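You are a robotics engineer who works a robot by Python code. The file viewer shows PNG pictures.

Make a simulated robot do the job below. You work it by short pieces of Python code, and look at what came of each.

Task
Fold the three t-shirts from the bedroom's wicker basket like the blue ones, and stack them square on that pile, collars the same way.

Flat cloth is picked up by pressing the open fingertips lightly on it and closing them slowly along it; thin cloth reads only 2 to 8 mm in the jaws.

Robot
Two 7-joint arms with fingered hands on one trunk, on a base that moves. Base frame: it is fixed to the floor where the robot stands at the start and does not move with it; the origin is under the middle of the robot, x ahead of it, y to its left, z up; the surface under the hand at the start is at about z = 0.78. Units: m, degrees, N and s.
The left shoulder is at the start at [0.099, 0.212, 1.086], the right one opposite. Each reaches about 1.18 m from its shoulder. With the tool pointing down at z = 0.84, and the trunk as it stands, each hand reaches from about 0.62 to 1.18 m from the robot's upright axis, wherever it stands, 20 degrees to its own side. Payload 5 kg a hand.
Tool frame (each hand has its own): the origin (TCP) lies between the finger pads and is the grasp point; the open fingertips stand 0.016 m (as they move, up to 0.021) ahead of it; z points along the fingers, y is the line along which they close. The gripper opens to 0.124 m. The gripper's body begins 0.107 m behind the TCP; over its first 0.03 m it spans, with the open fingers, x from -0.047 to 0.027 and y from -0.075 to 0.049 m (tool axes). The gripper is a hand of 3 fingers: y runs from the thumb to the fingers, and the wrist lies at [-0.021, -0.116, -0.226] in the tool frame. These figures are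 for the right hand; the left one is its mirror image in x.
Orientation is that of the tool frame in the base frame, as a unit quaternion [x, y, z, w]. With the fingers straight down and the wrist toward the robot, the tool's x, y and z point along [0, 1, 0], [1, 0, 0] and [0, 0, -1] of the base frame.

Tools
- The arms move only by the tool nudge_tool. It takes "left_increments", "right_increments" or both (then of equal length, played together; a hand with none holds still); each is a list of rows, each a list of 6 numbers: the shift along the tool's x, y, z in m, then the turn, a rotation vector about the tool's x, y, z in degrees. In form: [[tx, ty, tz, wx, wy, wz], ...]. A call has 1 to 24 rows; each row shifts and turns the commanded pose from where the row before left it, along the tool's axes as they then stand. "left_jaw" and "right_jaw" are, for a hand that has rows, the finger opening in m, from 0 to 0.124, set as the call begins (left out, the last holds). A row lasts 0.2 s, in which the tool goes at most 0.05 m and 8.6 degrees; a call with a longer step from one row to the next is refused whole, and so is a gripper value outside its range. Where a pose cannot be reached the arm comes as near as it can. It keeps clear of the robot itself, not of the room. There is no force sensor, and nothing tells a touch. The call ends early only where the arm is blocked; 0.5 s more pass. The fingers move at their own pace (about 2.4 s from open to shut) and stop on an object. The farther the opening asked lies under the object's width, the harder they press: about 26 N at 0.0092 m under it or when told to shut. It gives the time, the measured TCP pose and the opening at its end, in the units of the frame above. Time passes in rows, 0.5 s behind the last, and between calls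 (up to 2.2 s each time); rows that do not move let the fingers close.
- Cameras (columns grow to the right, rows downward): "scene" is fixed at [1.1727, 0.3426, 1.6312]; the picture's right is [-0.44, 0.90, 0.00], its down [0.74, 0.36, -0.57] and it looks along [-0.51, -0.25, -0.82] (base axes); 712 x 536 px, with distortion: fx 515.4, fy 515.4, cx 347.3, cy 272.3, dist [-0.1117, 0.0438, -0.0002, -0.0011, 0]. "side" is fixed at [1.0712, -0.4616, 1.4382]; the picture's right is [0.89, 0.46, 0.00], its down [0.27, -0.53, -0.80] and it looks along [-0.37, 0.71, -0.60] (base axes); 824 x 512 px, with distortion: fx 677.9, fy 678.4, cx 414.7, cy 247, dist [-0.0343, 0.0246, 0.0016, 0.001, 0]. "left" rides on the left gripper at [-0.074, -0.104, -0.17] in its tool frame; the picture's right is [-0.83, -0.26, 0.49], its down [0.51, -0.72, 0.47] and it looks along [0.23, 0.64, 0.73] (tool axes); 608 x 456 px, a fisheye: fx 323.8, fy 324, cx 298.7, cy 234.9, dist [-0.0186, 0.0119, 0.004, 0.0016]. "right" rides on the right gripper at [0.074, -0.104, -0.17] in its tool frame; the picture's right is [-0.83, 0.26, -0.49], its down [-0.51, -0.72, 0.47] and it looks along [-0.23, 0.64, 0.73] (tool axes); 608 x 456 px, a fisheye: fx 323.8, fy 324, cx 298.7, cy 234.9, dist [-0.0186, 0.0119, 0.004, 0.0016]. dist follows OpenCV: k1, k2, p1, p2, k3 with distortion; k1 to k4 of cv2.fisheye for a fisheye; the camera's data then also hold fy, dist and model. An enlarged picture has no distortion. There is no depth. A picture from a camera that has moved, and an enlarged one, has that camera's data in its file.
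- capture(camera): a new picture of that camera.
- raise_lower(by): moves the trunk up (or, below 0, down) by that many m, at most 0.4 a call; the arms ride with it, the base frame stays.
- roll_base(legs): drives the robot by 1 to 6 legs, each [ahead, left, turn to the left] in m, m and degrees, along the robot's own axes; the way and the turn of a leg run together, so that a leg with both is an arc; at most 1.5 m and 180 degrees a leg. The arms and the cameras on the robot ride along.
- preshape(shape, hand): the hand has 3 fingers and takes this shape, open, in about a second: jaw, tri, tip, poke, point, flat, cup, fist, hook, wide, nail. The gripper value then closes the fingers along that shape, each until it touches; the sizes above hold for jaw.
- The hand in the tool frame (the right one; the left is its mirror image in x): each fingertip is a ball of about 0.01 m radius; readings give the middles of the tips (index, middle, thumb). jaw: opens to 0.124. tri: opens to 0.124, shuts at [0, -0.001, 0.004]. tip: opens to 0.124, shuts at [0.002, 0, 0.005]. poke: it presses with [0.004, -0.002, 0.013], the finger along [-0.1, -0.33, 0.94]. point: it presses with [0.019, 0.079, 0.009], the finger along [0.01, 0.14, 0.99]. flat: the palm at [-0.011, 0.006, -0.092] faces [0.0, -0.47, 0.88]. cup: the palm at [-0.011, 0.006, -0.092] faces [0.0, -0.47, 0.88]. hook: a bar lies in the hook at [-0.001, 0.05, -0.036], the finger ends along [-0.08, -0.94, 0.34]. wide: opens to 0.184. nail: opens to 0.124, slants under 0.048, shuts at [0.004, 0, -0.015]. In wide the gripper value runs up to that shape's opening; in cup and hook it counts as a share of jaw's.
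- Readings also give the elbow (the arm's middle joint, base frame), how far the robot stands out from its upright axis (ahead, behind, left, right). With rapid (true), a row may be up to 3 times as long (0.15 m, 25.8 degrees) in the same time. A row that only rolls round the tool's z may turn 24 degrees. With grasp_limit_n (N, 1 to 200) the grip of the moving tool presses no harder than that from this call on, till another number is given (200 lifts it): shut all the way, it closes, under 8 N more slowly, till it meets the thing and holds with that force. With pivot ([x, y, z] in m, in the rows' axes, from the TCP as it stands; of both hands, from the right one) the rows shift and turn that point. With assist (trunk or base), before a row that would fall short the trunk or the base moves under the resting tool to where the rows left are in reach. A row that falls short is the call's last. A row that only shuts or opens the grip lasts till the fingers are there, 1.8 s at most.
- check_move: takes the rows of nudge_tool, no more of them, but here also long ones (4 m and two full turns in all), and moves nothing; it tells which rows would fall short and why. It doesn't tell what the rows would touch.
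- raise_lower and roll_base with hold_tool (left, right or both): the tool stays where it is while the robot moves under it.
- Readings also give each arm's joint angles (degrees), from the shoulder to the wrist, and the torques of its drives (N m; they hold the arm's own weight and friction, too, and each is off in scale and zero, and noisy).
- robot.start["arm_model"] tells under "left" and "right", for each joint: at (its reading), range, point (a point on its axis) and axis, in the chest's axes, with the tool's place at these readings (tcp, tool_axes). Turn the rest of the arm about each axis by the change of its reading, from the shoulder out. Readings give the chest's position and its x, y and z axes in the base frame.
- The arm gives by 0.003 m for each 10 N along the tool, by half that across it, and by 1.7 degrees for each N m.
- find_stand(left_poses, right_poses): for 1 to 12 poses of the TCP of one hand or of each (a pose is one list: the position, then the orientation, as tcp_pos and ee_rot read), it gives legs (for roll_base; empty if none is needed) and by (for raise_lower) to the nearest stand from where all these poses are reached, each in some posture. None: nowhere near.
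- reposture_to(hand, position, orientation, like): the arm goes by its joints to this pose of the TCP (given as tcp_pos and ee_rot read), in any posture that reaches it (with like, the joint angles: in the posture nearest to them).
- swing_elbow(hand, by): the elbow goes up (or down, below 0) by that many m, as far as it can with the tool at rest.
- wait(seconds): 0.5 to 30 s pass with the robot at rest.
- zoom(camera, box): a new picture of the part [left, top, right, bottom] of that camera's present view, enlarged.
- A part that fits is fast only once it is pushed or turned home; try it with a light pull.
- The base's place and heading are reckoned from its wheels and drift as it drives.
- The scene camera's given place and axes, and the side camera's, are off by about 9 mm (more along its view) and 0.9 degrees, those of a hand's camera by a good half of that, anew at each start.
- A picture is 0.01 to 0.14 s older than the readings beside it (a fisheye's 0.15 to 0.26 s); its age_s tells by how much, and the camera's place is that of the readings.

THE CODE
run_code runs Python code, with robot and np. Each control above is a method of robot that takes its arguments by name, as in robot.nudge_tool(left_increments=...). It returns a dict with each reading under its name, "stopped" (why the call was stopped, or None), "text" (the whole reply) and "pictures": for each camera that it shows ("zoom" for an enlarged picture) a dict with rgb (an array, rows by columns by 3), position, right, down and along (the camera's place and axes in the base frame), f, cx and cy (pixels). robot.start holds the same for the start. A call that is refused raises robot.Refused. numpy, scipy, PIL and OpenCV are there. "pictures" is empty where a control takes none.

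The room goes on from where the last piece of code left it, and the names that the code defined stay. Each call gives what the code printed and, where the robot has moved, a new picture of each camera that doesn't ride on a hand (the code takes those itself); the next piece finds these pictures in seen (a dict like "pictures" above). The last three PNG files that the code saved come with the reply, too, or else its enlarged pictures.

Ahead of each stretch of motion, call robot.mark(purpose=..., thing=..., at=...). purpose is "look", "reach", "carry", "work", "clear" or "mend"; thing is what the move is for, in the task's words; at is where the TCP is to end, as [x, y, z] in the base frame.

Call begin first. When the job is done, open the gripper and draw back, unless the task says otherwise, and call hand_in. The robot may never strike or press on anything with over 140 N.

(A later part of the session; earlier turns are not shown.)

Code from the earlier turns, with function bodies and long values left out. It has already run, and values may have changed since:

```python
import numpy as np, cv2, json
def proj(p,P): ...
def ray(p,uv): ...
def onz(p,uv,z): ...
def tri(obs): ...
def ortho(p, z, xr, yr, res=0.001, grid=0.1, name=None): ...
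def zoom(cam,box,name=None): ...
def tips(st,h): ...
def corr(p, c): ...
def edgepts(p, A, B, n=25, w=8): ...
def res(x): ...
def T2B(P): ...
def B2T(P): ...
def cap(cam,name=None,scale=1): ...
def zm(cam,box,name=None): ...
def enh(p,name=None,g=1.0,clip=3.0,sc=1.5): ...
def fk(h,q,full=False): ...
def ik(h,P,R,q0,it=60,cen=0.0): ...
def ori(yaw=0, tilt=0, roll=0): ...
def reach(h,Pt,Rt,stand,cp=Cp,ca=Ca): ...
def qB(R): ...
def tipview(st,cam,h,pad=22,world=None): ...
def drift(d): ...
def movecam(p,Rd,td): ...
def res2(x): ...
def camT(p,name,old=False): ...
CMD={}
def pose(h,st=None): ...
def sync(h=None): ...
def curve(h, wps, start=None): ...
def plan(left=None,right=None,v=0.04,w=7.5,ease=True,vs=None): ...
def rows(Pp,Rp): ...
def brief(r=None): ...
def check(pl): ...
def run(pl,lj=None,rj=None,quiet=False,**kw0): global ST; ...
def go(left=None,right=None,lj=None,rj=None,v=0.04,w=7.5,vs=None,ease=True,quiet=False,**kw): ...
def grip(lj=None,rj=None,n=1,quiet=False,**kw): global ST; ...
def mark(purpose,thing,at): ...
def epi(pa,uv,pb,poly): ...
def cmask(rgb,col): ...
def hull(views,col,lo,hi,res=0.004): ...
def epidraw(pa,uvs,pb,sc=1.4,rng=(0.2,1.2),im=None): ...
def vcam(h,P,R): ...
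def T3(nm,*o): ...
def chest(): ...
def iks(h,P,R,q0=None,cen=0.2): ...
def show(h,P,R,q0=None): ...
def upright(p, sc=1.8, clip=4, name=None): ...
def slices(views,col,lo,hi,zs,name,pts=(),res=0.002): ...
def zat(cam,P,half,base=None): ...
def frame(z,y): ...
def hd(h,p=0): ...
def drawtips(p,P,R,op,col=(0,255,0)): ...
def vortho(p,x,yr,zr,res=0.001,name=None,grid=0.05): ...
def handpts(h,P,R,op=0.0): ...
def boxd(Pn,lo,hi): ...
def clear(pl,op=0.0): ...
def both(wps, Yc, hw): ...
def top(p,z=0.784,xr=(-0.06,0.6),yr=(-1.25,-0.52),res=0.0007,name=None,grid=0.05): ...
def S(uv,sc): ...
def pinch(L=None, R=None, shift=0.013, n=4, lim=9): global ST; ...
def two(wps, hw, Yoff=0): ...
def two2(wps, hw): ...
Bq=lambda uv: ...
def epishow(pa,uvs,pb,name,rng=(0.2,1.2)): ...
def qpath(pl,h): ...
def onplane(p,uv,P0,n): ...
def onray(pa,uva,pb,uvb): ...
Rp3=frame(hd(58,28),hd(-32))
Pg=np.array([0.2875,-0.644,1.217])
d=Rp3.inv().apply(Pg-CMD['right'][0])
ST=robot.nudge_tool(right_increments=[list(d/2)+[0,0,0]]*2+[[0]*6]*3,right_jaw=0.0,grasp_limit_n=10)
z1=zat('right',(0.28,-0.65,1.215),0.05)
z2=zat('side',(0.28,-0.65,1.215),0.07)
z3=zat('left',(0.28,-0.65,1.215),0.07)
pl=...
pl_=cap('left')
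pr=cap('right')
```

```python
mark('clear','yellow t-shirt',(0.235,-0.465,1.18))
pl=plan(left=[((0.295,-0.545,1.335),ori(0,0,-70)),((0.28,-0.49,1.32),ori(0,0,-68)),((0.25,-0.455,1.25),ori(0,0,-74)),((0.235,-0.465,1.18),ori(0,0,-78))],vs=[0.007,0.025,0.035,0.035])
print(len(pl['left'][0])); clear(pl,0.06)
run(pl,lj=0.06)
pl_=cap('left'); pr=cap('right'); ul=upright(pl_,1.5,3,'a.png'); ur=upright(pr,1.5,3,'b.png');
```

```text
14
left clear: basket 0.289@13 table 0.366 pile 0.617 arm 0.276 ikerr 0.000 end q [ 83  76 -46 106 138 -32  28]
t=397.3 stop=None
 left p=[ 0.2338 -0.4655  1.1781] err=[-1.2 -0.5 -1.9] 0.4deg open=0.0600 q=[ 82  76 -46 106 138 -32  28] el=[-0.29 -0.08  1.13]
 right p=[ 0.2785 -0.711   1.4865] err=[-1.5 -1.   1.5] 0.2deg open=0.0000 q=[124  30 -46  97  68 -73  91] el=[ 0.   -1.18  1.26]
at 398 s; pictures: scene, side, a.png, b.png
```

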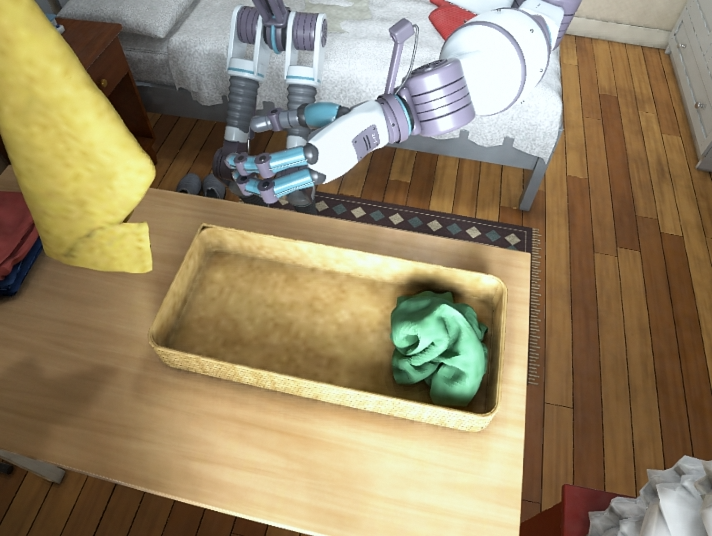

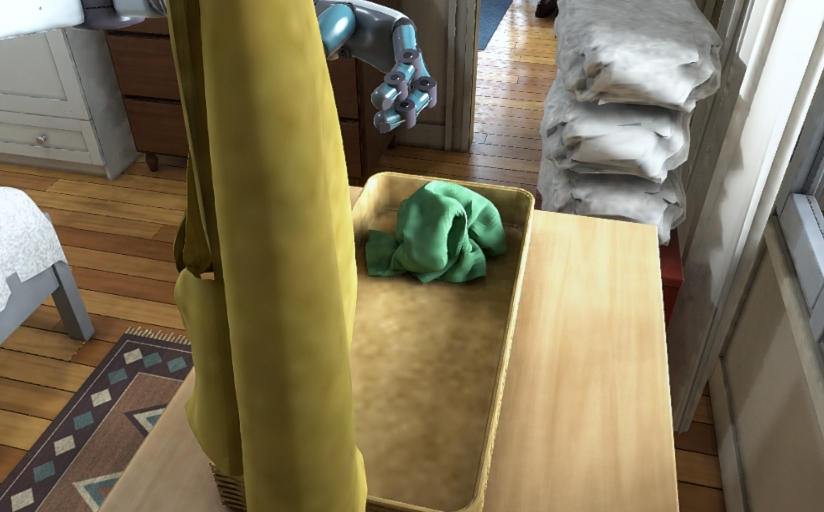

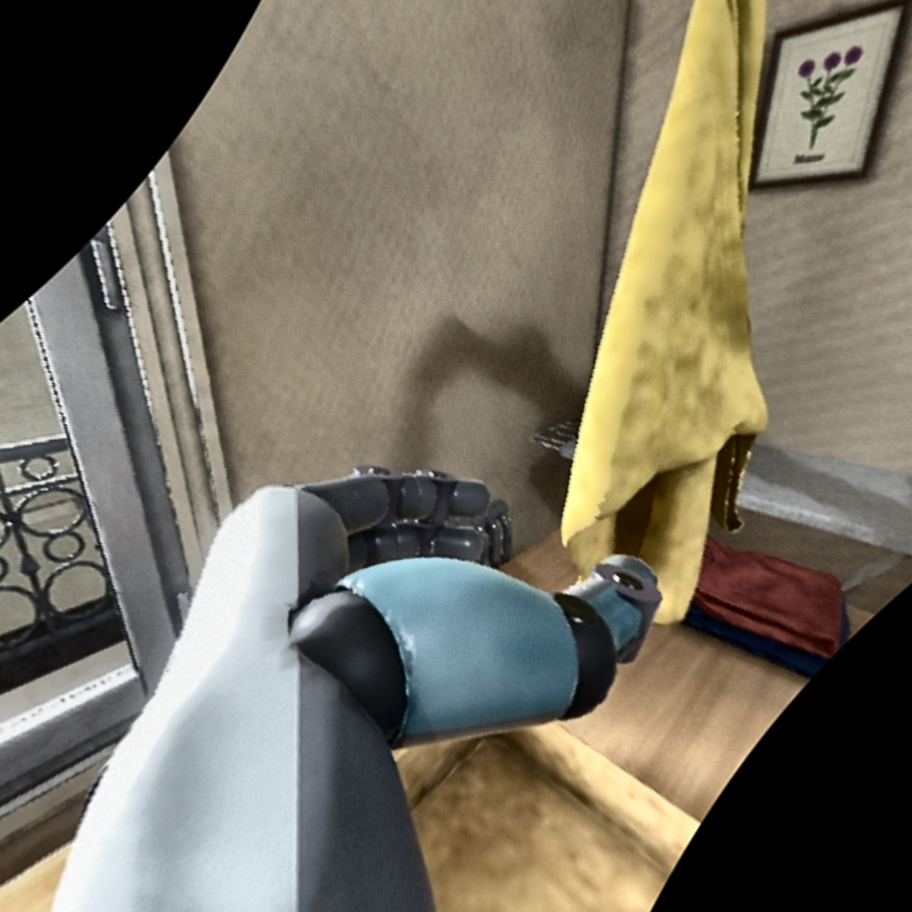

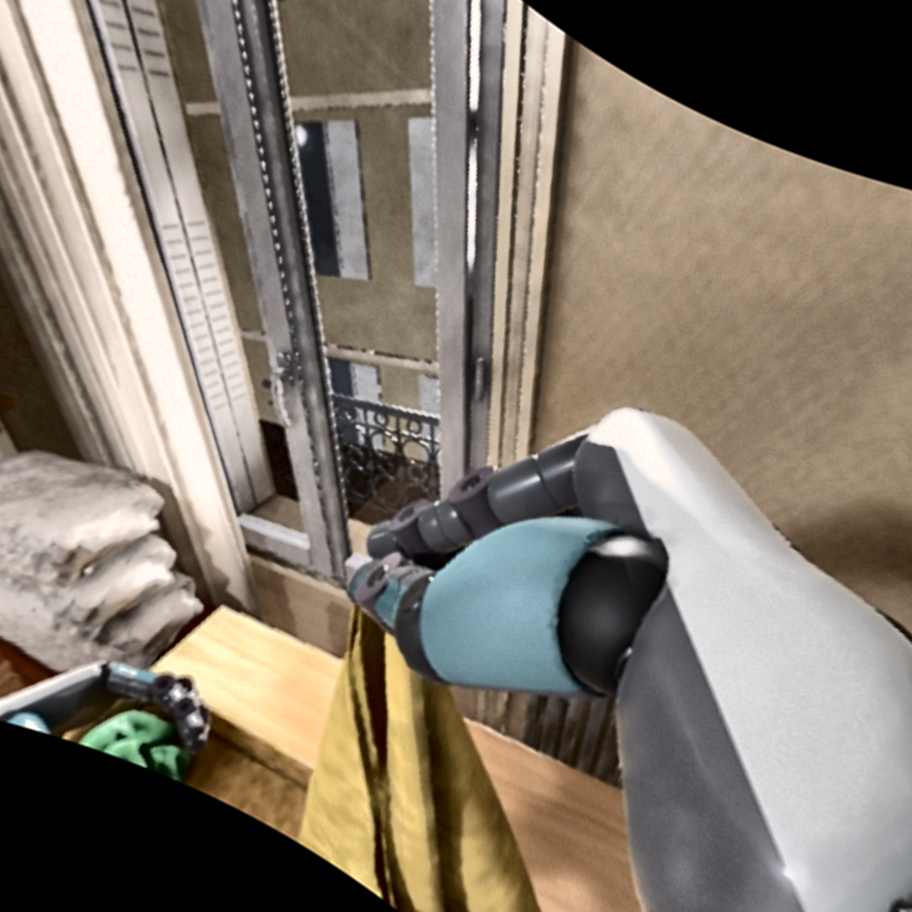

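```python
z3=zat('left',(0.24,-0.69,1.2),0.13); u3=upright(z3,1.4,4,'a.png')
z2=zat('side',(0.24,-0.70,1.17),0.12); u2=upright(z2,1.2,4,'b.png')
z1=zat('right',(0.25,-0.70,1.22),0.13); u1=upright(z1,1.2,4,'c.png')
```

```text
at 403 s; pictures: a.png, b.png, c.png
```

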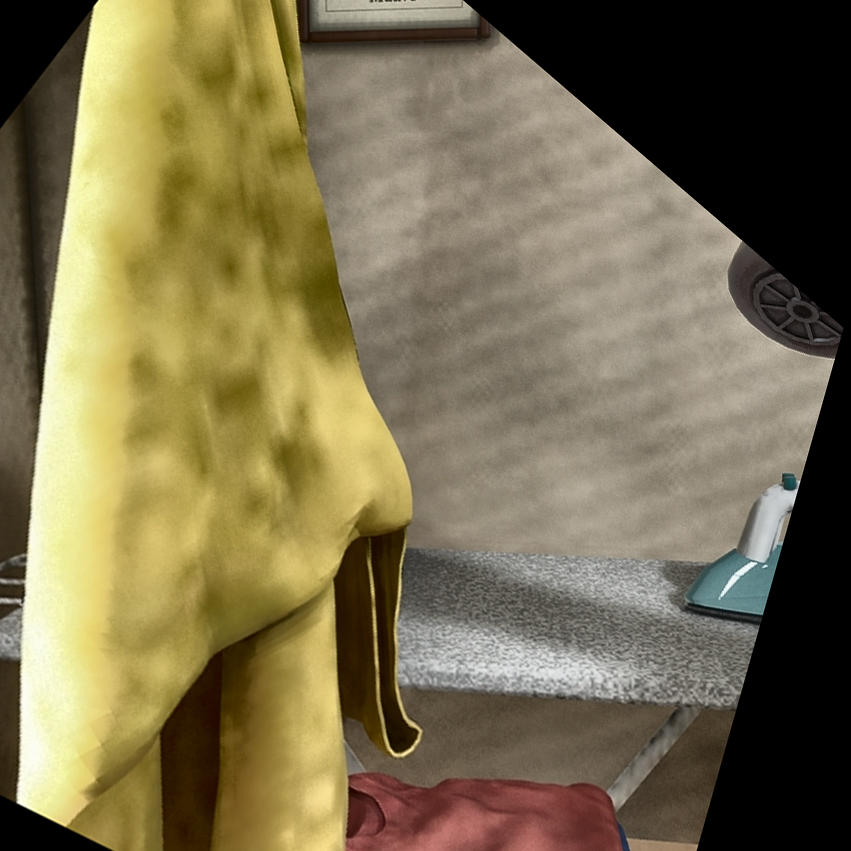

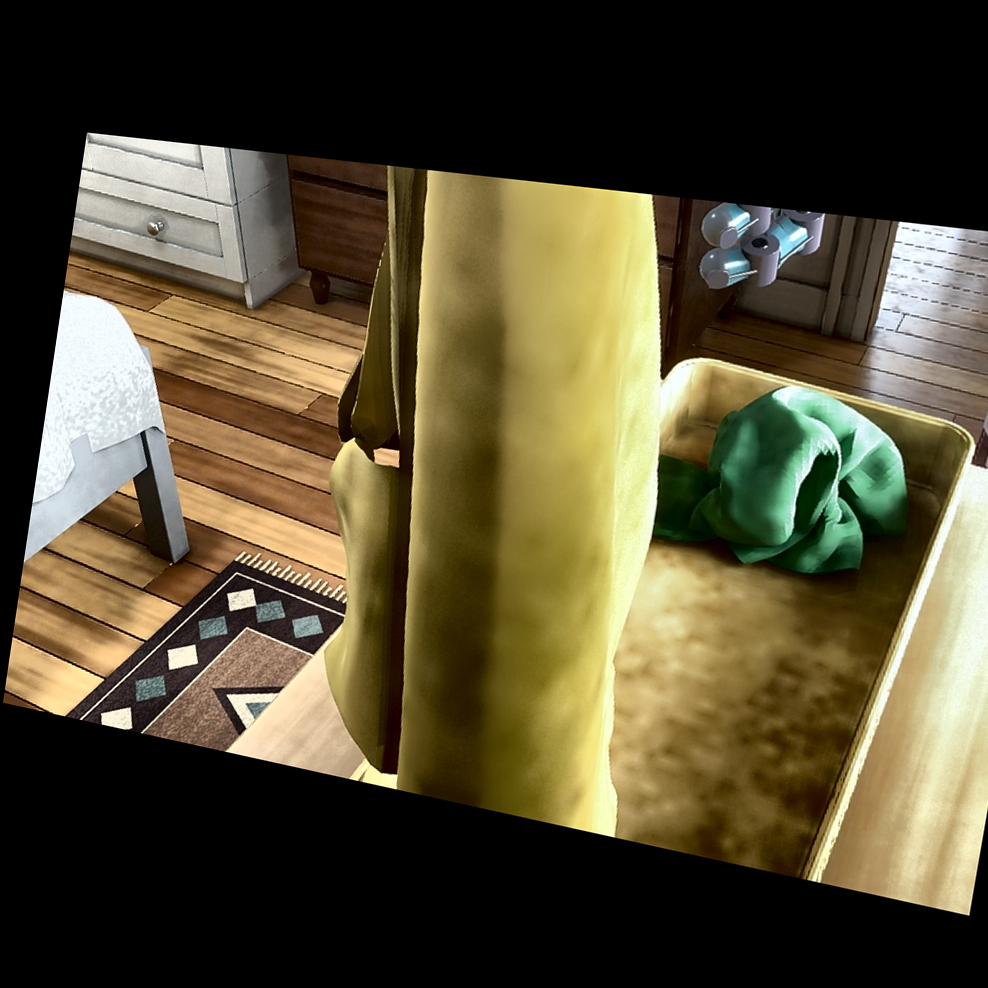

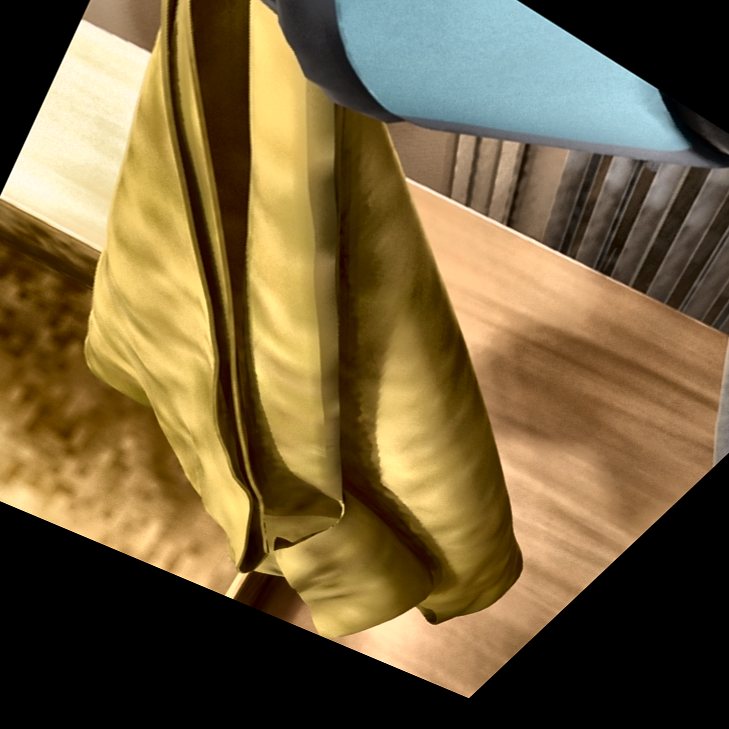

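```python
print(tri([(u3,(410,522)),(u1,(243,570))]))
print(tri([(u3,(410,522)),(u1,(243,570)),(u2,(343,438))]))
print(tri([(u1,(268,555)),(u2,(375,450))]))
hemR=[(243,570),(250,530),(240,490),(222,420),(215,340),(200,270),(180,150),(170,20)]
for uv in [(411,490),(400,450),(365,390),(350,320),(330,230),(305,140)]:
    print('hem',uv,epi(u3,uv,u1,hemR))
seamR=[(243,570),(228,545),(200,495),(170,440),(148,405),(110,390),(85,355)]
for uv in [(380,532),(350,542),(330,580),(280,620),(215,655),(160,735),(90,800)]:
    print('seam',uv,epi(u3,uv,u1,seamR))
epishow(u3,[(410,522),(350,542),(215,655),(365,390),(400,750)],u1,'a.png',(0.2,0.7))
epishow(u3,[(410,522),(350,542),(215,655),(365,390),(400,750)],u2,'b.png',(0.2,0.7))
```

```text
(array([ 0.20529294, -0.71125488,  1.17902407]), [0.0006, 0.0006])
(array([ 0.20567415, -0.70826154,  1.18133777]), [0.0022, 0.0033, 0.0041])
(array([ 0.21960135, -0.71288324,  1.1842693 ]), [0.0064, 0.0064])
hem (411, 490) (array([ 0.20470013, -0.71317301,  1.18997666]), [0.0, 0.0])
hem (400, 450) (array([ 0.20859345, -0.71362613,  1.20398075]), [0.0, 0.0])
hem (365, 390) (array([ 0.21967928, -0.70840524,  1.22557158]), [0.0, 0.0])
hem (350, 320) (array([ 0.22388478, -0.70516319,  1.24975831]), [0.0, 0.0])
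hem (330, 230) (array([ 0.22921972, -0.70100393,  1.27969395]), [0.0001, 0.0001])
hem (305, 140) (array([ 0.2364226 , -0.69825387,  1.3084981 ]), [0.0001, 0.0001])
seam (380, 532) (array([ 0.21266434, -0.69867077,  1.17837677]), [0.0, 0.0])
seam (350, 542) (array([ 0.22000484, -0.6859428 ,  1.1780454 ]), [0.0, 0.0])
seam (330, 580) (array([ 0.22486279, -0.67780637,  1.16722529]), [0.0, 0.0])
seam (280, 620) (array([ 0.23620034, -0.65859826,  1.15953848]), [0.0, 0.0])
seam (215, 655) (array([ 0.24909216, -0.63481527,  1.15613042]), [0.0, 0.0])
seam (160, 735) (array([ 0.25353056, -0.60251527,  1.14505755]), [0.0, 0.0])
seam (90, 800) (array([ 0.26368438, -0.58506071,  1.13326112]), [0.0025, 0.0025])
at 403 s; pictures: a.png, b.png
```

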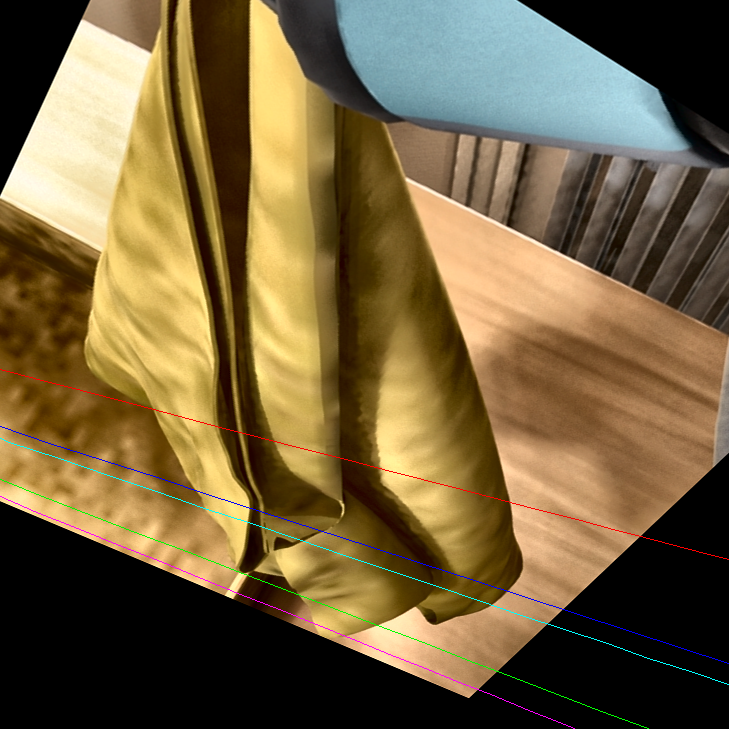

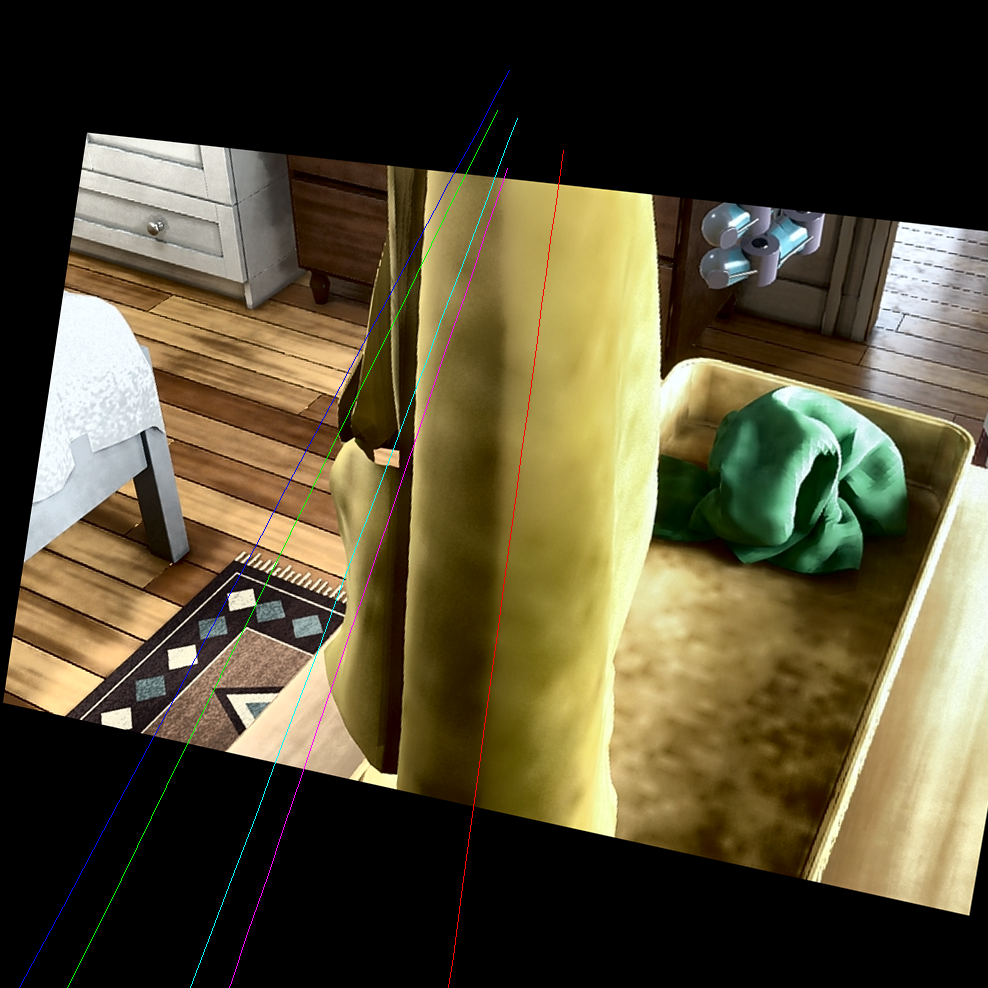

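```python
print('sleeve corner',tri([(u1,(275,548)),(u2,(345,442))]))
print('armpit',tri([(u1,(342,510)),(u2,(408,470))]))
print('sleeve bottom',tri([(u3,(405,755)),(u2,(325,650))]), tri([(u3,(405,755)),(u1,(325,637))]))
for uv in [(335,400),(330,300),(325,200)]:
    print(epi(u1,uv,u2,[(410,470),(402,380),(395,250),(390,170)]))
for th in (60,75,90):
    print('R',th); show('right',(0.29,-0.72,1.485),ori(-th,10,58),ST['right_joint angles'])
    h_=62-th; c,s=np.cos(np.radians(th)),np.sin(np.radians(th)); B=np.array([0.29-0.073*c-0.006*s,-0.715+0.073*s-0.006*c,1.19])
    show('left',B,frame(hd(h_,22),hd(h_+90)),ST['left_joint angles'])
```

```text
sleeve corner (array([ 0.21780899, -0.71953061,  1.19380586]), [0.0009, 0.0009])
armpit (array([ 0.24639739, -0.73124581,  1.19674072]), [0.006, 0.006])
sleeve bottom (array([ 0.20651626, -0.72559987,  1.08622118]), [0.0032, 0.0032]) (array([ 0.21189775, -0.74139604,  1.07690468]), [0.0008, 0.0008])
(array([ 0.25163492, -0.72933919,  1.28843303]), [0.0, 0.0])
(array([ 0.26149395, -0.72582842,  1.31411027]), [0.0115, 0.0115])
(array([ 0.27324907, -0.72251638,  1.32478187]), [0.0258, 0.0258])
R 60
right [ 0.29 -0.72  1.48] e=0.0000 [ 145   19  -74   97   43 -113  142] el [-0.01 -1.09  1.41] wr [ 0.06 -0.68  1.57]
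left [ 0.25 -0.65  1.19] e=0.0002 [ 64  11 -44 117 108  90 -28] el [-0.13 -0.47  0.83] wr [ 0.05 -0.78  1.09]
R 75
right [ 0.29 -0.72  1.48] e=0.0000 [ 158   14  -92   89   57 -115  157] el [-0.05 -1.04  1.5 ] wr [ 0.07 -0.62  1.57]
left [ 0.27 -0.65  1.19] e=0.0003 [ 72  27 -51 122 127  88 -16] el [-0.11 -0.35  0.89] wr [ 0.04 -0.71  1.09]
R 90
right [ 0.29 -0.72  1.48] e=0.0000 [ 169    4 -109   79   74 -115  167] el [-0.09 -0.96  1.56] wr [ 0.11 -0.57  1.57]
left [ 0.28 -0.64  1.19] e=0.0003 [ 82  41 -62 124 141  80   0] el [-0.11 -0.25  0.98] wr [ 0.05 -0.65  1.09]
at 403 s; pictures: none, as the robot has not moved
```

```python
for th,ti,ro in ((45,10,58),(50,10,62),(50,0,62),(50,20,62),(55,10,66),(60,10,70)):
    print('R',th,ti,ro,end=' '); show('right',(0.29,-0.70,1.48),ori(-th,ti,ro),ST['right_joint angles'])
for h_ in (5,12,20):
  for p_ in (5,15):
    print('L',h_,p_,end=' '); show('left',(0.25,-0.64,1.205),frame(hd(h_,p_),hd(h_+90)),ST['left_joint angles'])
print(ST['chest_pos'] if 'chest_pos' in ST else [k for k in ST.keys()])
```

```text
R 45 10 58 right [ 0.29 -0.7   1.48] e=0.0002 [ 137   21  -64  101   41 -104  131] el [ 0.01 -1.11  1.35] wr [ 0.05 -0.72  1.57]
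R 50 10 62 right [ 0.29 -0.7   1.48] e=0.0003 [ 135   20  -63  101   35 -108  135] el [ 0.02 -1.09  1.34] wr [ 0.05 -0.7   1.56]
R 50 0 62 right [ 0.29 -0.7   1.48] e=0.0002 [ 133   22  -59  102   42 -101  133] el [ 0.02 -1.12  1.33] wr [ 0.06 -0.75  1.57]
R 50 20 62 right [ 0.29 -0.7   1.48] e=0.0000 [ 138   16  -68  100   29 -115  137] el [ 0.02 -1.06  1.36] wr [ 0.05 -0.66  1.54]
R 55 10 66 right [ 0.29 -0.7   1.48] e=0.0000 [ 132   17  -60  102   27 -113  137] el [ 0.03 -1.07  1.32] wr [ 0.04 -0.69  1.54]
R 60 10 70 right [ 0.29 -0.7   1.48] e=0.0001 [ 134   16  -65  102   25 -115  144] el [ 0.03 -1.06  1.33] wr [ 0.04 -0.67  1.53]
L 5 5 left [ 0.25 -0.64  1.2 ] e=0.0002 [ 64   2 -35 121 114  94 -52] el [-0.12 -0.54  0.83] wr [ 0.04 -0.77  1.16]
L 5 15 left [ 0.25 -0.64  1.2 ] e=0.0002 [ 65   7 -39 119 111  91 -39] el [-0.13 -0.5   0.83] wr [ 0.05 -0.77  1.13]
L 12 5 left [ 0.25 -0.64  1.2 ] e=0.0002 [ 65  -1 -35 117 107  96 -51] el [-0.12 -0.57  0.83] wr [ 0.06 -0.8   1.16]
L 12 15 left [ 0.25 -0.64  1.2 ] e=0.0002 [ 64   2 -37 115 102  92 -40] el [-0.13 -0.54  0.82] wr [ 0.07 -0.8   1.13]
L 20 5 left [ 0.25 -0.64  1.2 ] e=0.0002 [ 66  -6 -33 111  98  98 -51] el [-0.12 -0.6   0.84] wr [ 0.08 -0.82  1.16]
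L 20 15 left [ 0.25 -0.64  1.2 ] e=0.0002 [ 64  -2 -36 110  94  94 -41] el [-0.13 -0.58  0.83] wr [ 0.09 -0.82  1.13]
['stopped', 'text', 't', 'left_tcp_pos', 'left_ee_rot', 'left_opening', 'left_shape', 'left_fingertips', 'left_joint angles', 'left_joint torques', 'left_elbow', 'right_tcp_pos', 'right_ee_rot', 'right_opening', 'right_shape', 'right_fingertips', 'right_joint angles', 'right_joint torques', 'right_elbow', "left joints allow a turn about the tool's z of", 'trunk travel left (down, up)', 'robot x, y, heading', 'stands out', 'chest position', 'chest axes', 'pictures']
at 403 s; pictures: none, as the robot has not moved
```

```python
Lp=frame(hd(0,12),hd(90))
pl=plan(left=[((0.185,-0.52,1.185),frame(hd(-48,2),hd(42))),((0.155,-0.63,1.185),Lp)],right=[((0.29,-0.705,1.485),ori(-31,5,60)),((0.30,-0.70,1.482),ori(-62,0,62))],v=0.03,w=6)
print(len(pl['left'][0])); r=check(pl); clear(pl,0.035); qpath(pl,'left'); qpath(pl,'right')
```

```text
19
check: left hand would fall short: row 11, 12, 13, 14, 15, 16, 17, 18 (row 11: joint 4 at its end (1 is at the shoulder); short by 0.007 m and 3.0 degrees; another posture of the arm reaches the last pose; with assist the robot looks for a place from which the rows are in reach)
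left fingertips at the last pose, as now bent (base frame): [[0.712, -0.12, 1.194], [0.717, -0.119, 1.17], [0.732, -0.198, 1.185]]
right fingertips at the last pose, as now bent (base frame): [[0.881, -0.19, 1.489], [0.874, -0.198, 1.467], [0.868, -0.182, 1.479]]
left clear: basket 0.269@18 table 0.283 pile 0.346 arm 0.073 ikerr 0.008 end q [  71   23  -55  134  -60 -111  143]
right clear: basket 0.601@18 table 0.675 pile 0.683 arm 0.409 ikerr 0.000 end q [ 136   18  -62   98   37 -110  138]
hand-hand 0.265@15
[[  83   76  -46  106  138  -32   28  -29   -8  114    0]
 [  86   83  -55  118  123  -10   48  -33   -7  117    0]
 [  61   81  -32  131    8  -22  163  -35   -7  114    0]
 [  58   70  -30  141   -4  -52  166  -31   -9  106    0]
 [  63   51  -38  144  -21  -80  157  -22  -18   95    8]
 [  67   33  -49  141  -44 -101  147  -15  -30   89    0]
 [  71   23  -55  134  -60 -111  143  -11  -38   87    0]]
[[ 124   30  -46   97   68  -73   91    0 -118  126    0]
 [ 126   30  -49   99   61  -77  100    0 -117  127    0]
 [ 128   28  -52  101   54  -83  111    1 -116  129    0]
 [ 131   26  -55  102   48  -91  120    1 -114  130    0]
 [ 133   23  -58  101   43  -98  128    2 -112  132    0]
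 [ 134   20  -60  100   39 -105  134    2 -110  134    0]
 [ 136   18  -62   98   37 -110  138    2 -108  135    0]]
at 405 s; pictures: scene, side
```

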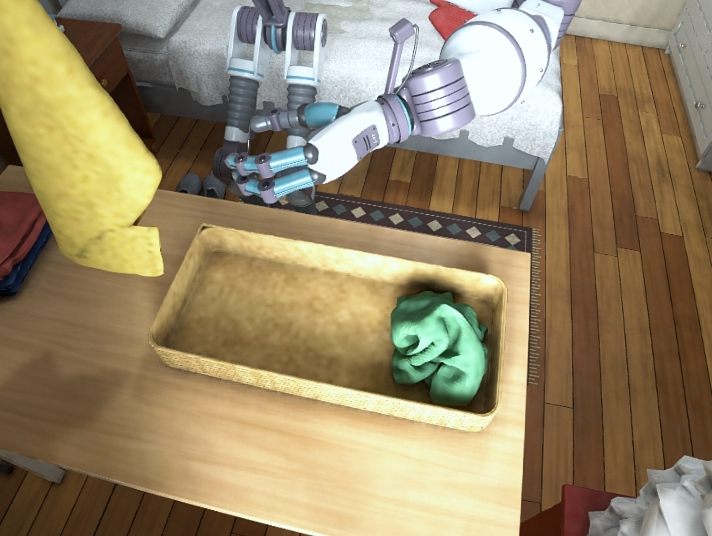

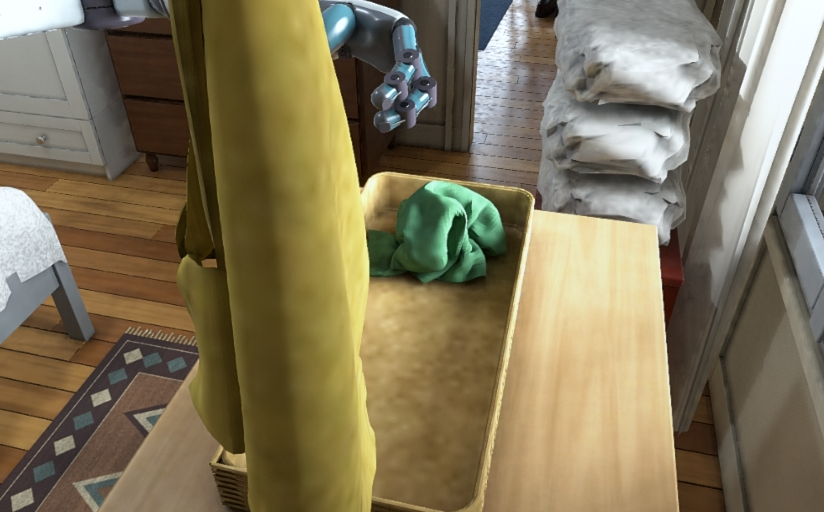

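```python
Lp=frame(hd(-4,12),hd(86))
for mid,pm in (((0.235,-0.535,1.185),-2),((0.235,-0.535,1.185),-8),((0.235,-0.535,1.185),6)):
    pl=plan(left=[(mid,frame(hd(-50,pm),hd(40))),((0.21,-0.635,1.185),Lp)],right=[((0.32,-0.715,1.485),ori(-33,5,60)),((0.355,-0.715,1.485),ori(-66,0,62))],v=0.03,w=6)
    print(len(pl['left'][0])); r=check(pl); qpath(pl,'left')
clear(pl,0.035); qpath(pl,'right')
```

```text
18
check: every row is in reach
left fingertips at the last pose, as now bent (base frame): [[0.769, -0.112, 1.194], [0.774, -0.111, 1.17], [0.783, -0.192, 1.186]]
right fingertips at the last pose, as now bent (base frame): [[0.939, -0.193, 1.492], [0.931, -0.2, 1.47], [0.926, -0.183, 1.482]]
[[  83   76  -46  106  138  -32   28  -29   -8  114    0]
 [  93   80  -61  116  112  -11   59  -31   -7  117    0]
 [  73   75  -41  128   19  -27  150  -30   -8  112    0]
 [  69   62  -38  135    0  -57  158  -24  -12  103    0]
 [  70   46  -44  137  -21  -82  155  -17  -21   95    0]
 [  73   30  -52  133  -43 -101  151  -11  -32   91    0]]
18
check: every row is in reach
left fingertips at the last pose, as now bent (base frame): [[0.769, -0.111, 1.194], [0.774, -0.111, 1.17], [0.784, -0.191, 1.185]]
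right fingertips at the last pose, as now bent (base frame): [[0.939, -0.192, 1.492], [0.931, -0.2, 1.47], [0.926, -0.183, 1.481]]
[[  83   76  -46  106  138  -32   28  -29   -8  114    0]
 [  95   80  -63  117  103  -13   67  -31   -7  117    0]
 [  83   77  -50  129   24  -31  146  -29   -8  114    0]
 [  79   65  -48  136    4  -61  158  -23  -11  107    0]
 [  79   49  -52  138  -17  -87  159  -15  -19  100    0]
 [  80   34  -59  133  -39 -106  156   -9  -29   95    0]]
18
check: every row is in reach
left fingertips at the last pose, as now bent (base frame): [[0.769, -0.112, 1.194], [0.774, -0.111, 1.17], [0.783, -0.191, 1.185]]
right fingertips at the last pose, as now bent (base frame): [[0.939, -0.192, 1.492], [0.931, -0.199, 1.47], [0.926, -0.183, 1.482]]
[[  83   76  -46  106  138  -32   28  -29   -8  114    0]
 [  87   80  -57  116  124  -10   47  -31   -7  116    0]
 [ 151   77 -131  127  150   27   31  -29   -8  125    0]
 [ 147   67 -131  134  159   60   29  -22  -11  128    0]
 [ 121   57 -103  137  164   91   13  -13  -15  120    0]
 [ 100   41  -81  133  152  115   -6   -5  -25  107    0]]
left clear: basket 0.243@15 table 0.278 pile 0.336 arm 0.128 ikerr 0.000 end q [ 85  31 -66 129 136 115 -22]
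right clear: basket 0.606@0 table 0.678 pile 0.681 arm 0.409 ikerr 0.000 end q [ 135   16  -64   90   33 -107  136]
hand-hand 0.268@14
[[ 124   30  -46   97   68  -73   91    0 -118  126    0]
 [ 126   30  -49   98   61  -76  100    0 -117  127    0]
 [ 128   28  -52   99   52  -83  111    1 -116  129    0]
 [ 131   25  -56   98   45  -90  120    1 -114  131    0]
 [ 133   22  -59   96   39  -97  128    2 -111  132    0]
 [ 135   18  -62   92   35 -105  134    2 -108  134    0]]
at 405 s; pictures: scene, side
```

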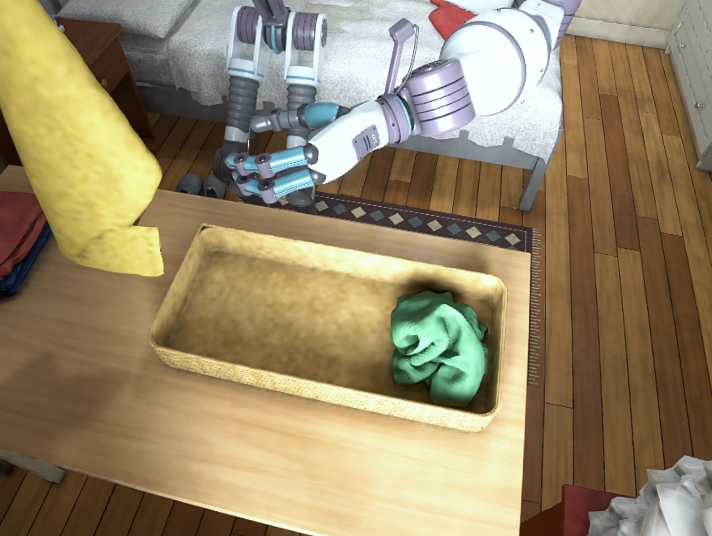

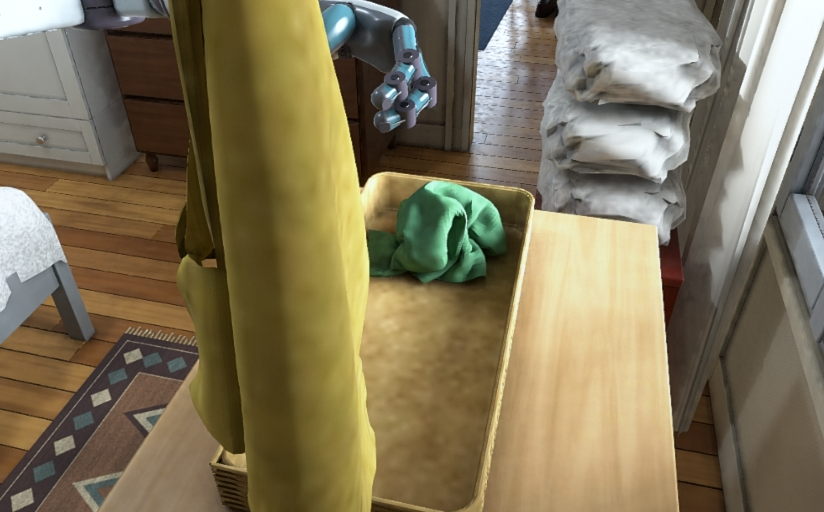

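```python
Lp=frame(hd(-6,10),hd(84))
pl=plan(left=[((0.235,-0.535,1.185),frame(hd(-50,-9),hd(40))),((0.215,-0.635,1.19),Lp)],right=[((0.32,-0.715,1.485),ori(-34,5,60)),((0.355,-0.715,1.485),ori(-68,0,62))],v=0.03,w=6)
mark('reach','yellow t-shirt second hem corner',(0.215,-0.635,1.19))
run(pl,lj=0.03)
pl_=cap('left'); ul=upright(pl_,1.5,3,'a.png')
z3=zat('left',(0.32,-0.65,1.19),0.09); u3=upright(z3,1.4,4,'b.png')
z1=zat('right',(0.32,-0.66,1.2),0.12); u1=upright(z1,1.4,4,'c.png')
```

```text
t=409.0 stop=None
 left p=[ 0.2137 -0.6333  1.1895] err=[-1.3  1.7 -0.5] 0.3deg open=0.0297 q=[  69   22  -47  130  -51 -100  143] el=[-0.12 -0.38  0.86]
 right p=[ 0.3523 -0.7142  1.485 ] err=[-2.7  0.8  0. ] 0.4deg open=0.0000 q=[ 136   15  -65   89   33 -109  138] el=[ 0.03 -1.05  1.35]
at 412 s; pictures: scene, side, a.png, b.png, c.png
```

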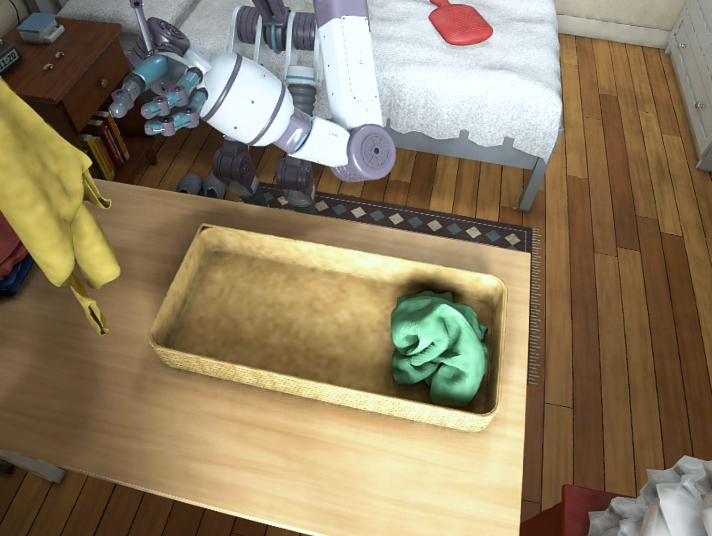

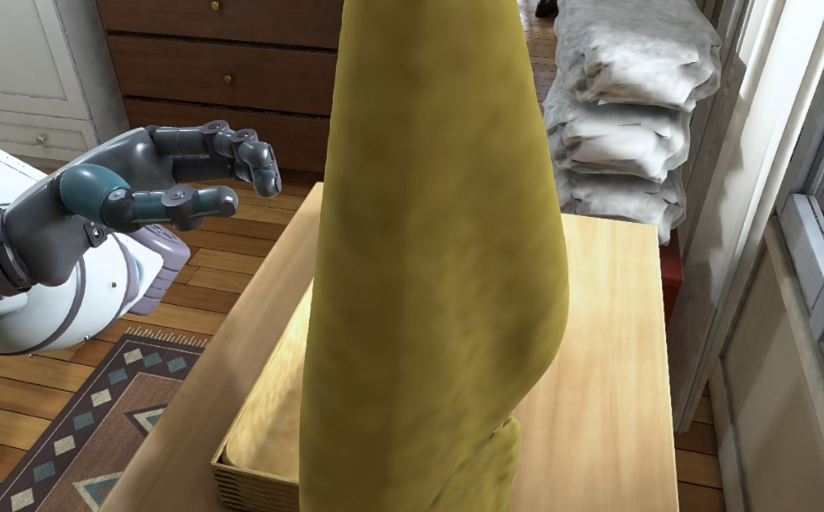

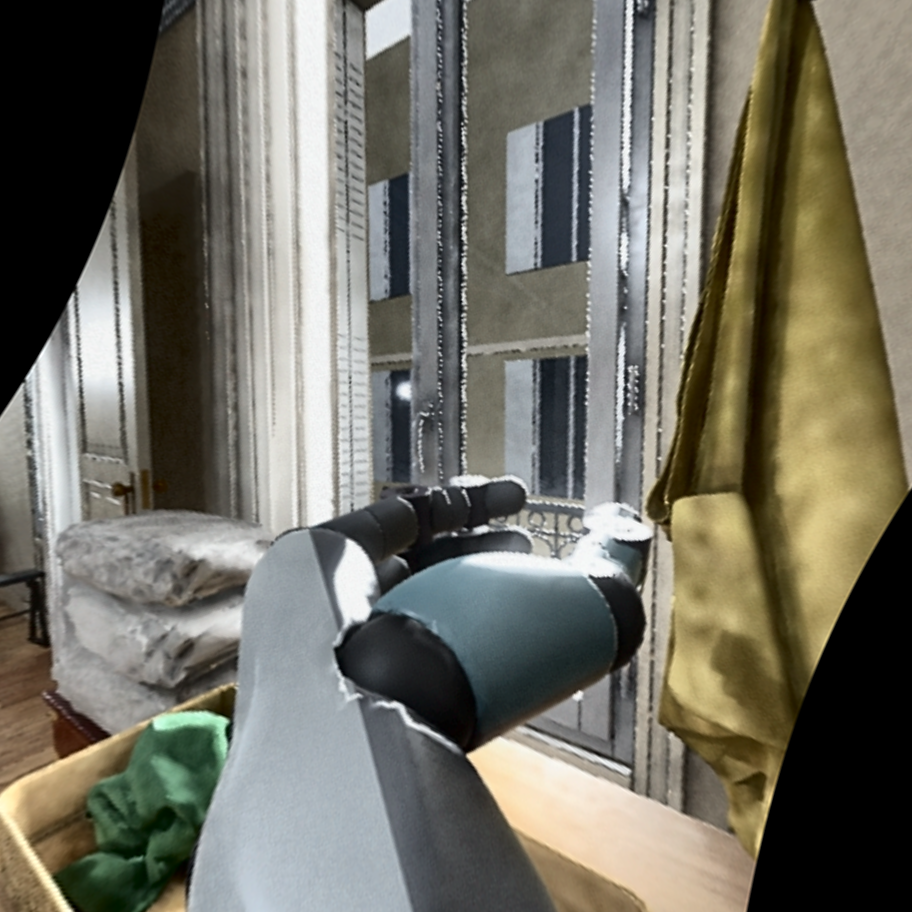

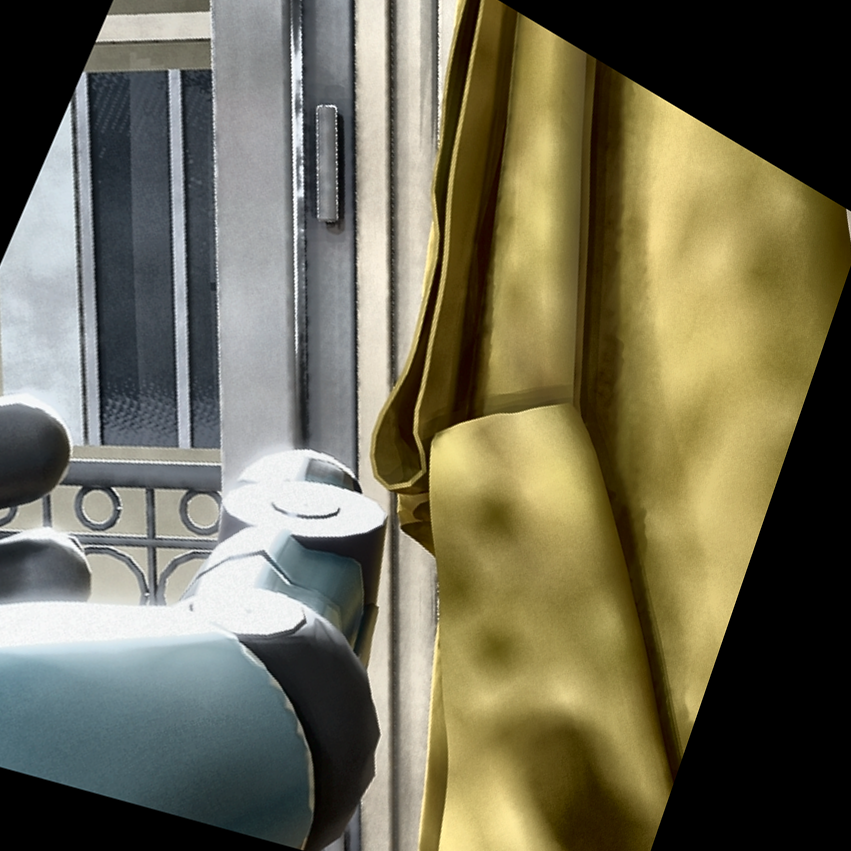

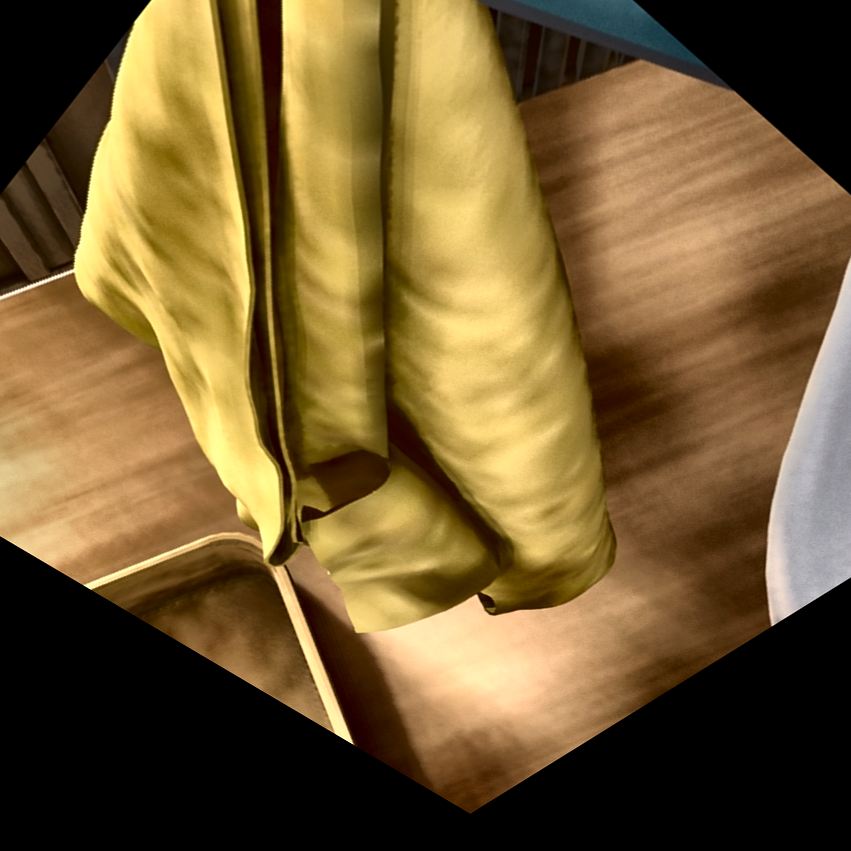

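```python
z2=zat('scene',(0.33,-0.66,1.19),0.07); u2=upright(z2,1.2,4,'a.png')
print('corner',tri([(u3,(380,475)),(u1,(272,562))]),tri([(u3,(422,480)),(u1,(298,545))]))
print('sleeve top',tri([(u3,(433,437)),(u1,(303,520))]),'armpit',tri([(u3,(575,405)),(u1,(388,470))]))
outer=[(272,562),(282,530),(280,480),(258,430),(250,370),(252,290),(235,170),(215,10)]
inner=[(298,545),(296,490),(280,420),(272,330),(268,220),(258,10)]
for uv in [(374,440),(392,398),(415,340),(437,260),(437,180),(460,40)]: print('outer',epi(u3,uv,u1,outer))
for uv in [(424,465),(417,410),(428,350),(445,250),(452,170),(475,40)]: print('inner',epi(u3,uv,u1,inner))
for uv in [(245,520),(215,470),(185,410),(160,345)]: print('seam',onz(u1,uv,1.172).round(3))
```

```text
corner (array([ 0.30819654, -0.6544072 ,  1.17983855]), [0.0043, 0.0043]) (array([ 0.31032621, -0.66383363,  1.17853396]), [0.0045, 0.0045])
sleeve top (array([ 0.31451765, -0.66686616,  1.18822364]), [0.0034, 0.0034]) armpit (array([ 0.31719879, -0.69791899,  1.19596965]), [0.0054, 0.0054])
outer (array([ 0.31311425, -0.65630301,  1.18759303]), [0.0, 0.0])
outer (array([ 0.31940076, -0.65938956,  1.19694071]), [0.0, 0.0])
outer (array([ 0.33986728, -0.66108157,  1.20941091]), [0.0, 0.0])
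outer (array([ 0.35006901, -0.66492051,  1.2294613 ]), [0.0, 0.0])
outer (array([ 0.34557295, -0.66570165,  1.24962886]), [0.0, 0.0])
outer (array([ 0.34781646, -0.67107645,  1.28418504]), [0.0, 0.0])
inner (array([ 0.32856932, -0.66547665,  1.17924408]), [0.0, 0.0])
inner (array([ 0.32224061, -0.66493894,  1.19380305]), [0.0, 0.0])
inner (array([ 0.32934318, -0.66636229,  1.20779302]), [0.0, 0.0])
inner (array([ 0.33784297, -0.66907513,  1.23208799]), [0.0, 0.0])
inner (array([ 0.33880044, -0.67067321,  1.25169612]), [0.0, 0.0])
inner (array([ 0.34542304, -0.67521388,  1.28371011]), [0.0, 0.0])
seam [[ 0.325 -0.647  1.172]]
seam [[ 0.343 -0.644  1.172]]
seam [[ 0.365 -0.642  1.172]]
seam [[ 0.389 -0.642  1.172]]
at 412 s; pictures: a.png
```

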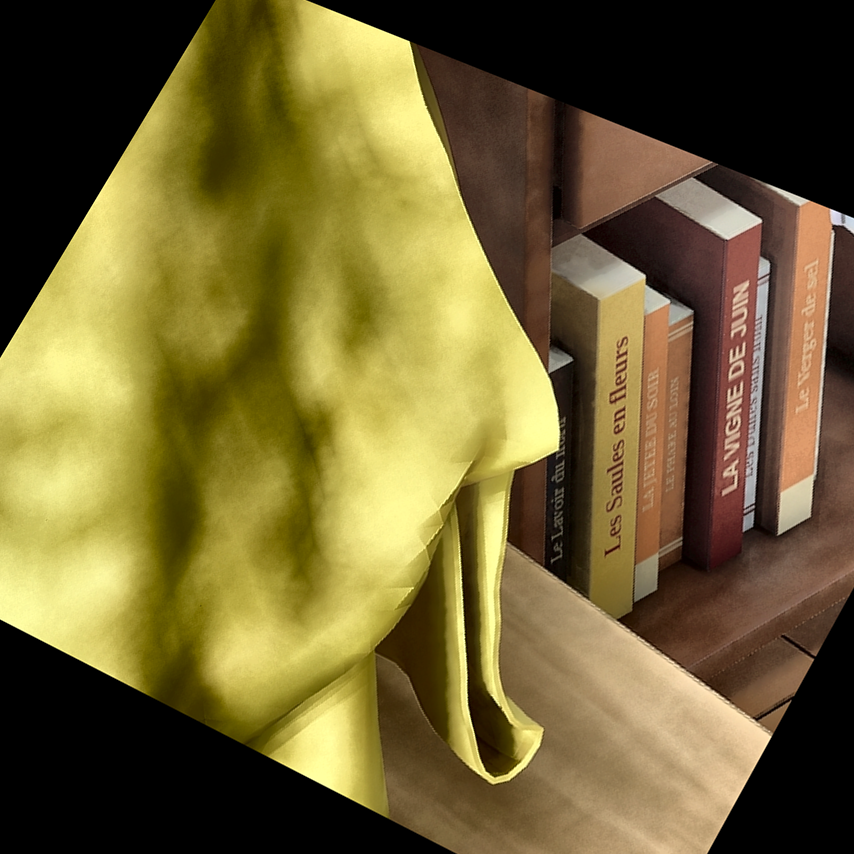

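```python
print('corner',tri([(u3,(380,475)),(u1,(272,562)),(u2,(557,450))]),tri([(u3,(380,475)),(u2,(557,450))]))
sil=[(557,450),(556,410),(540,365),(500,290),(462,200),(440,120),(415,45)]
for uv in [(374,440),(392,398),(405,365),(415,340),(437,260)]: print('outer',epi(u3,uv,u2,sil))
for uv in [(280,480),(258,430),(250,370)]: print('outer r',epi(u1,uv,u2,sil))
Lg=frame(hd(-2,5),hd(88)); Pg=np.array([0.339,-0.659,1.206])
pl=plan(left=[(Pg-Lg.apply([0,0,0.05]),Lg),(Pg,Lg)],v=0.028); r=check(pl); qpath(pl,'left')
```

```text
corner (array([ 0.30745874, -0.65394025,  1.17984189]), [0.005, 0.0038, 0.0014]) (array([ 0.3056133 , -0.65700072,  1.17903254]), [0.0028, 0.0028])
outer (array([ 0.30394481, -0.65842551,  1.18903393]), [0.0, 0.0])
outer (array([ 0.30589193, -0.66231473,  1.19862685]), [0.0001, 0.0001])
outer (array([ 0.3082155 , -0.66487022,  1.20602764]), [0.0, 0.0])
outer (array([ 0.3096434 , -0.66694616,  1.2117073 ]), [0.0, 0.0])
outer (array([ 0.31417955, -0.67125818,  1.22992046]), [0.0, 0.0])
outer r (array([ 0.31802406, -0.6614287 ,  1.22573489]), [0.0, 0.0])
outer r (array([ 0.32633314, -0.66082659,  1.25040706]), [0.0, 0.0])
outer r (array([ 0.33376031, -0.66297013,  1.27197551]), [0.002, 0.002])
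check: every row is in reach
left fingertips at the last pose, as now bent (base frame): [[0.903, -0.119, 1.215], [0.905, -0.12, 1.19], [0.912, -0.17, 1.206]]
[[  69   22  -47  130  -51 -100  144  -11  -39   87    0]
 [  74   17  -46  122  -50 -101  141   -8  -43   88    0]
 [  77   14  -45  112  -47  -98  143   -6  -45   90    0]]
at 412 s; pictures: scene, side
```

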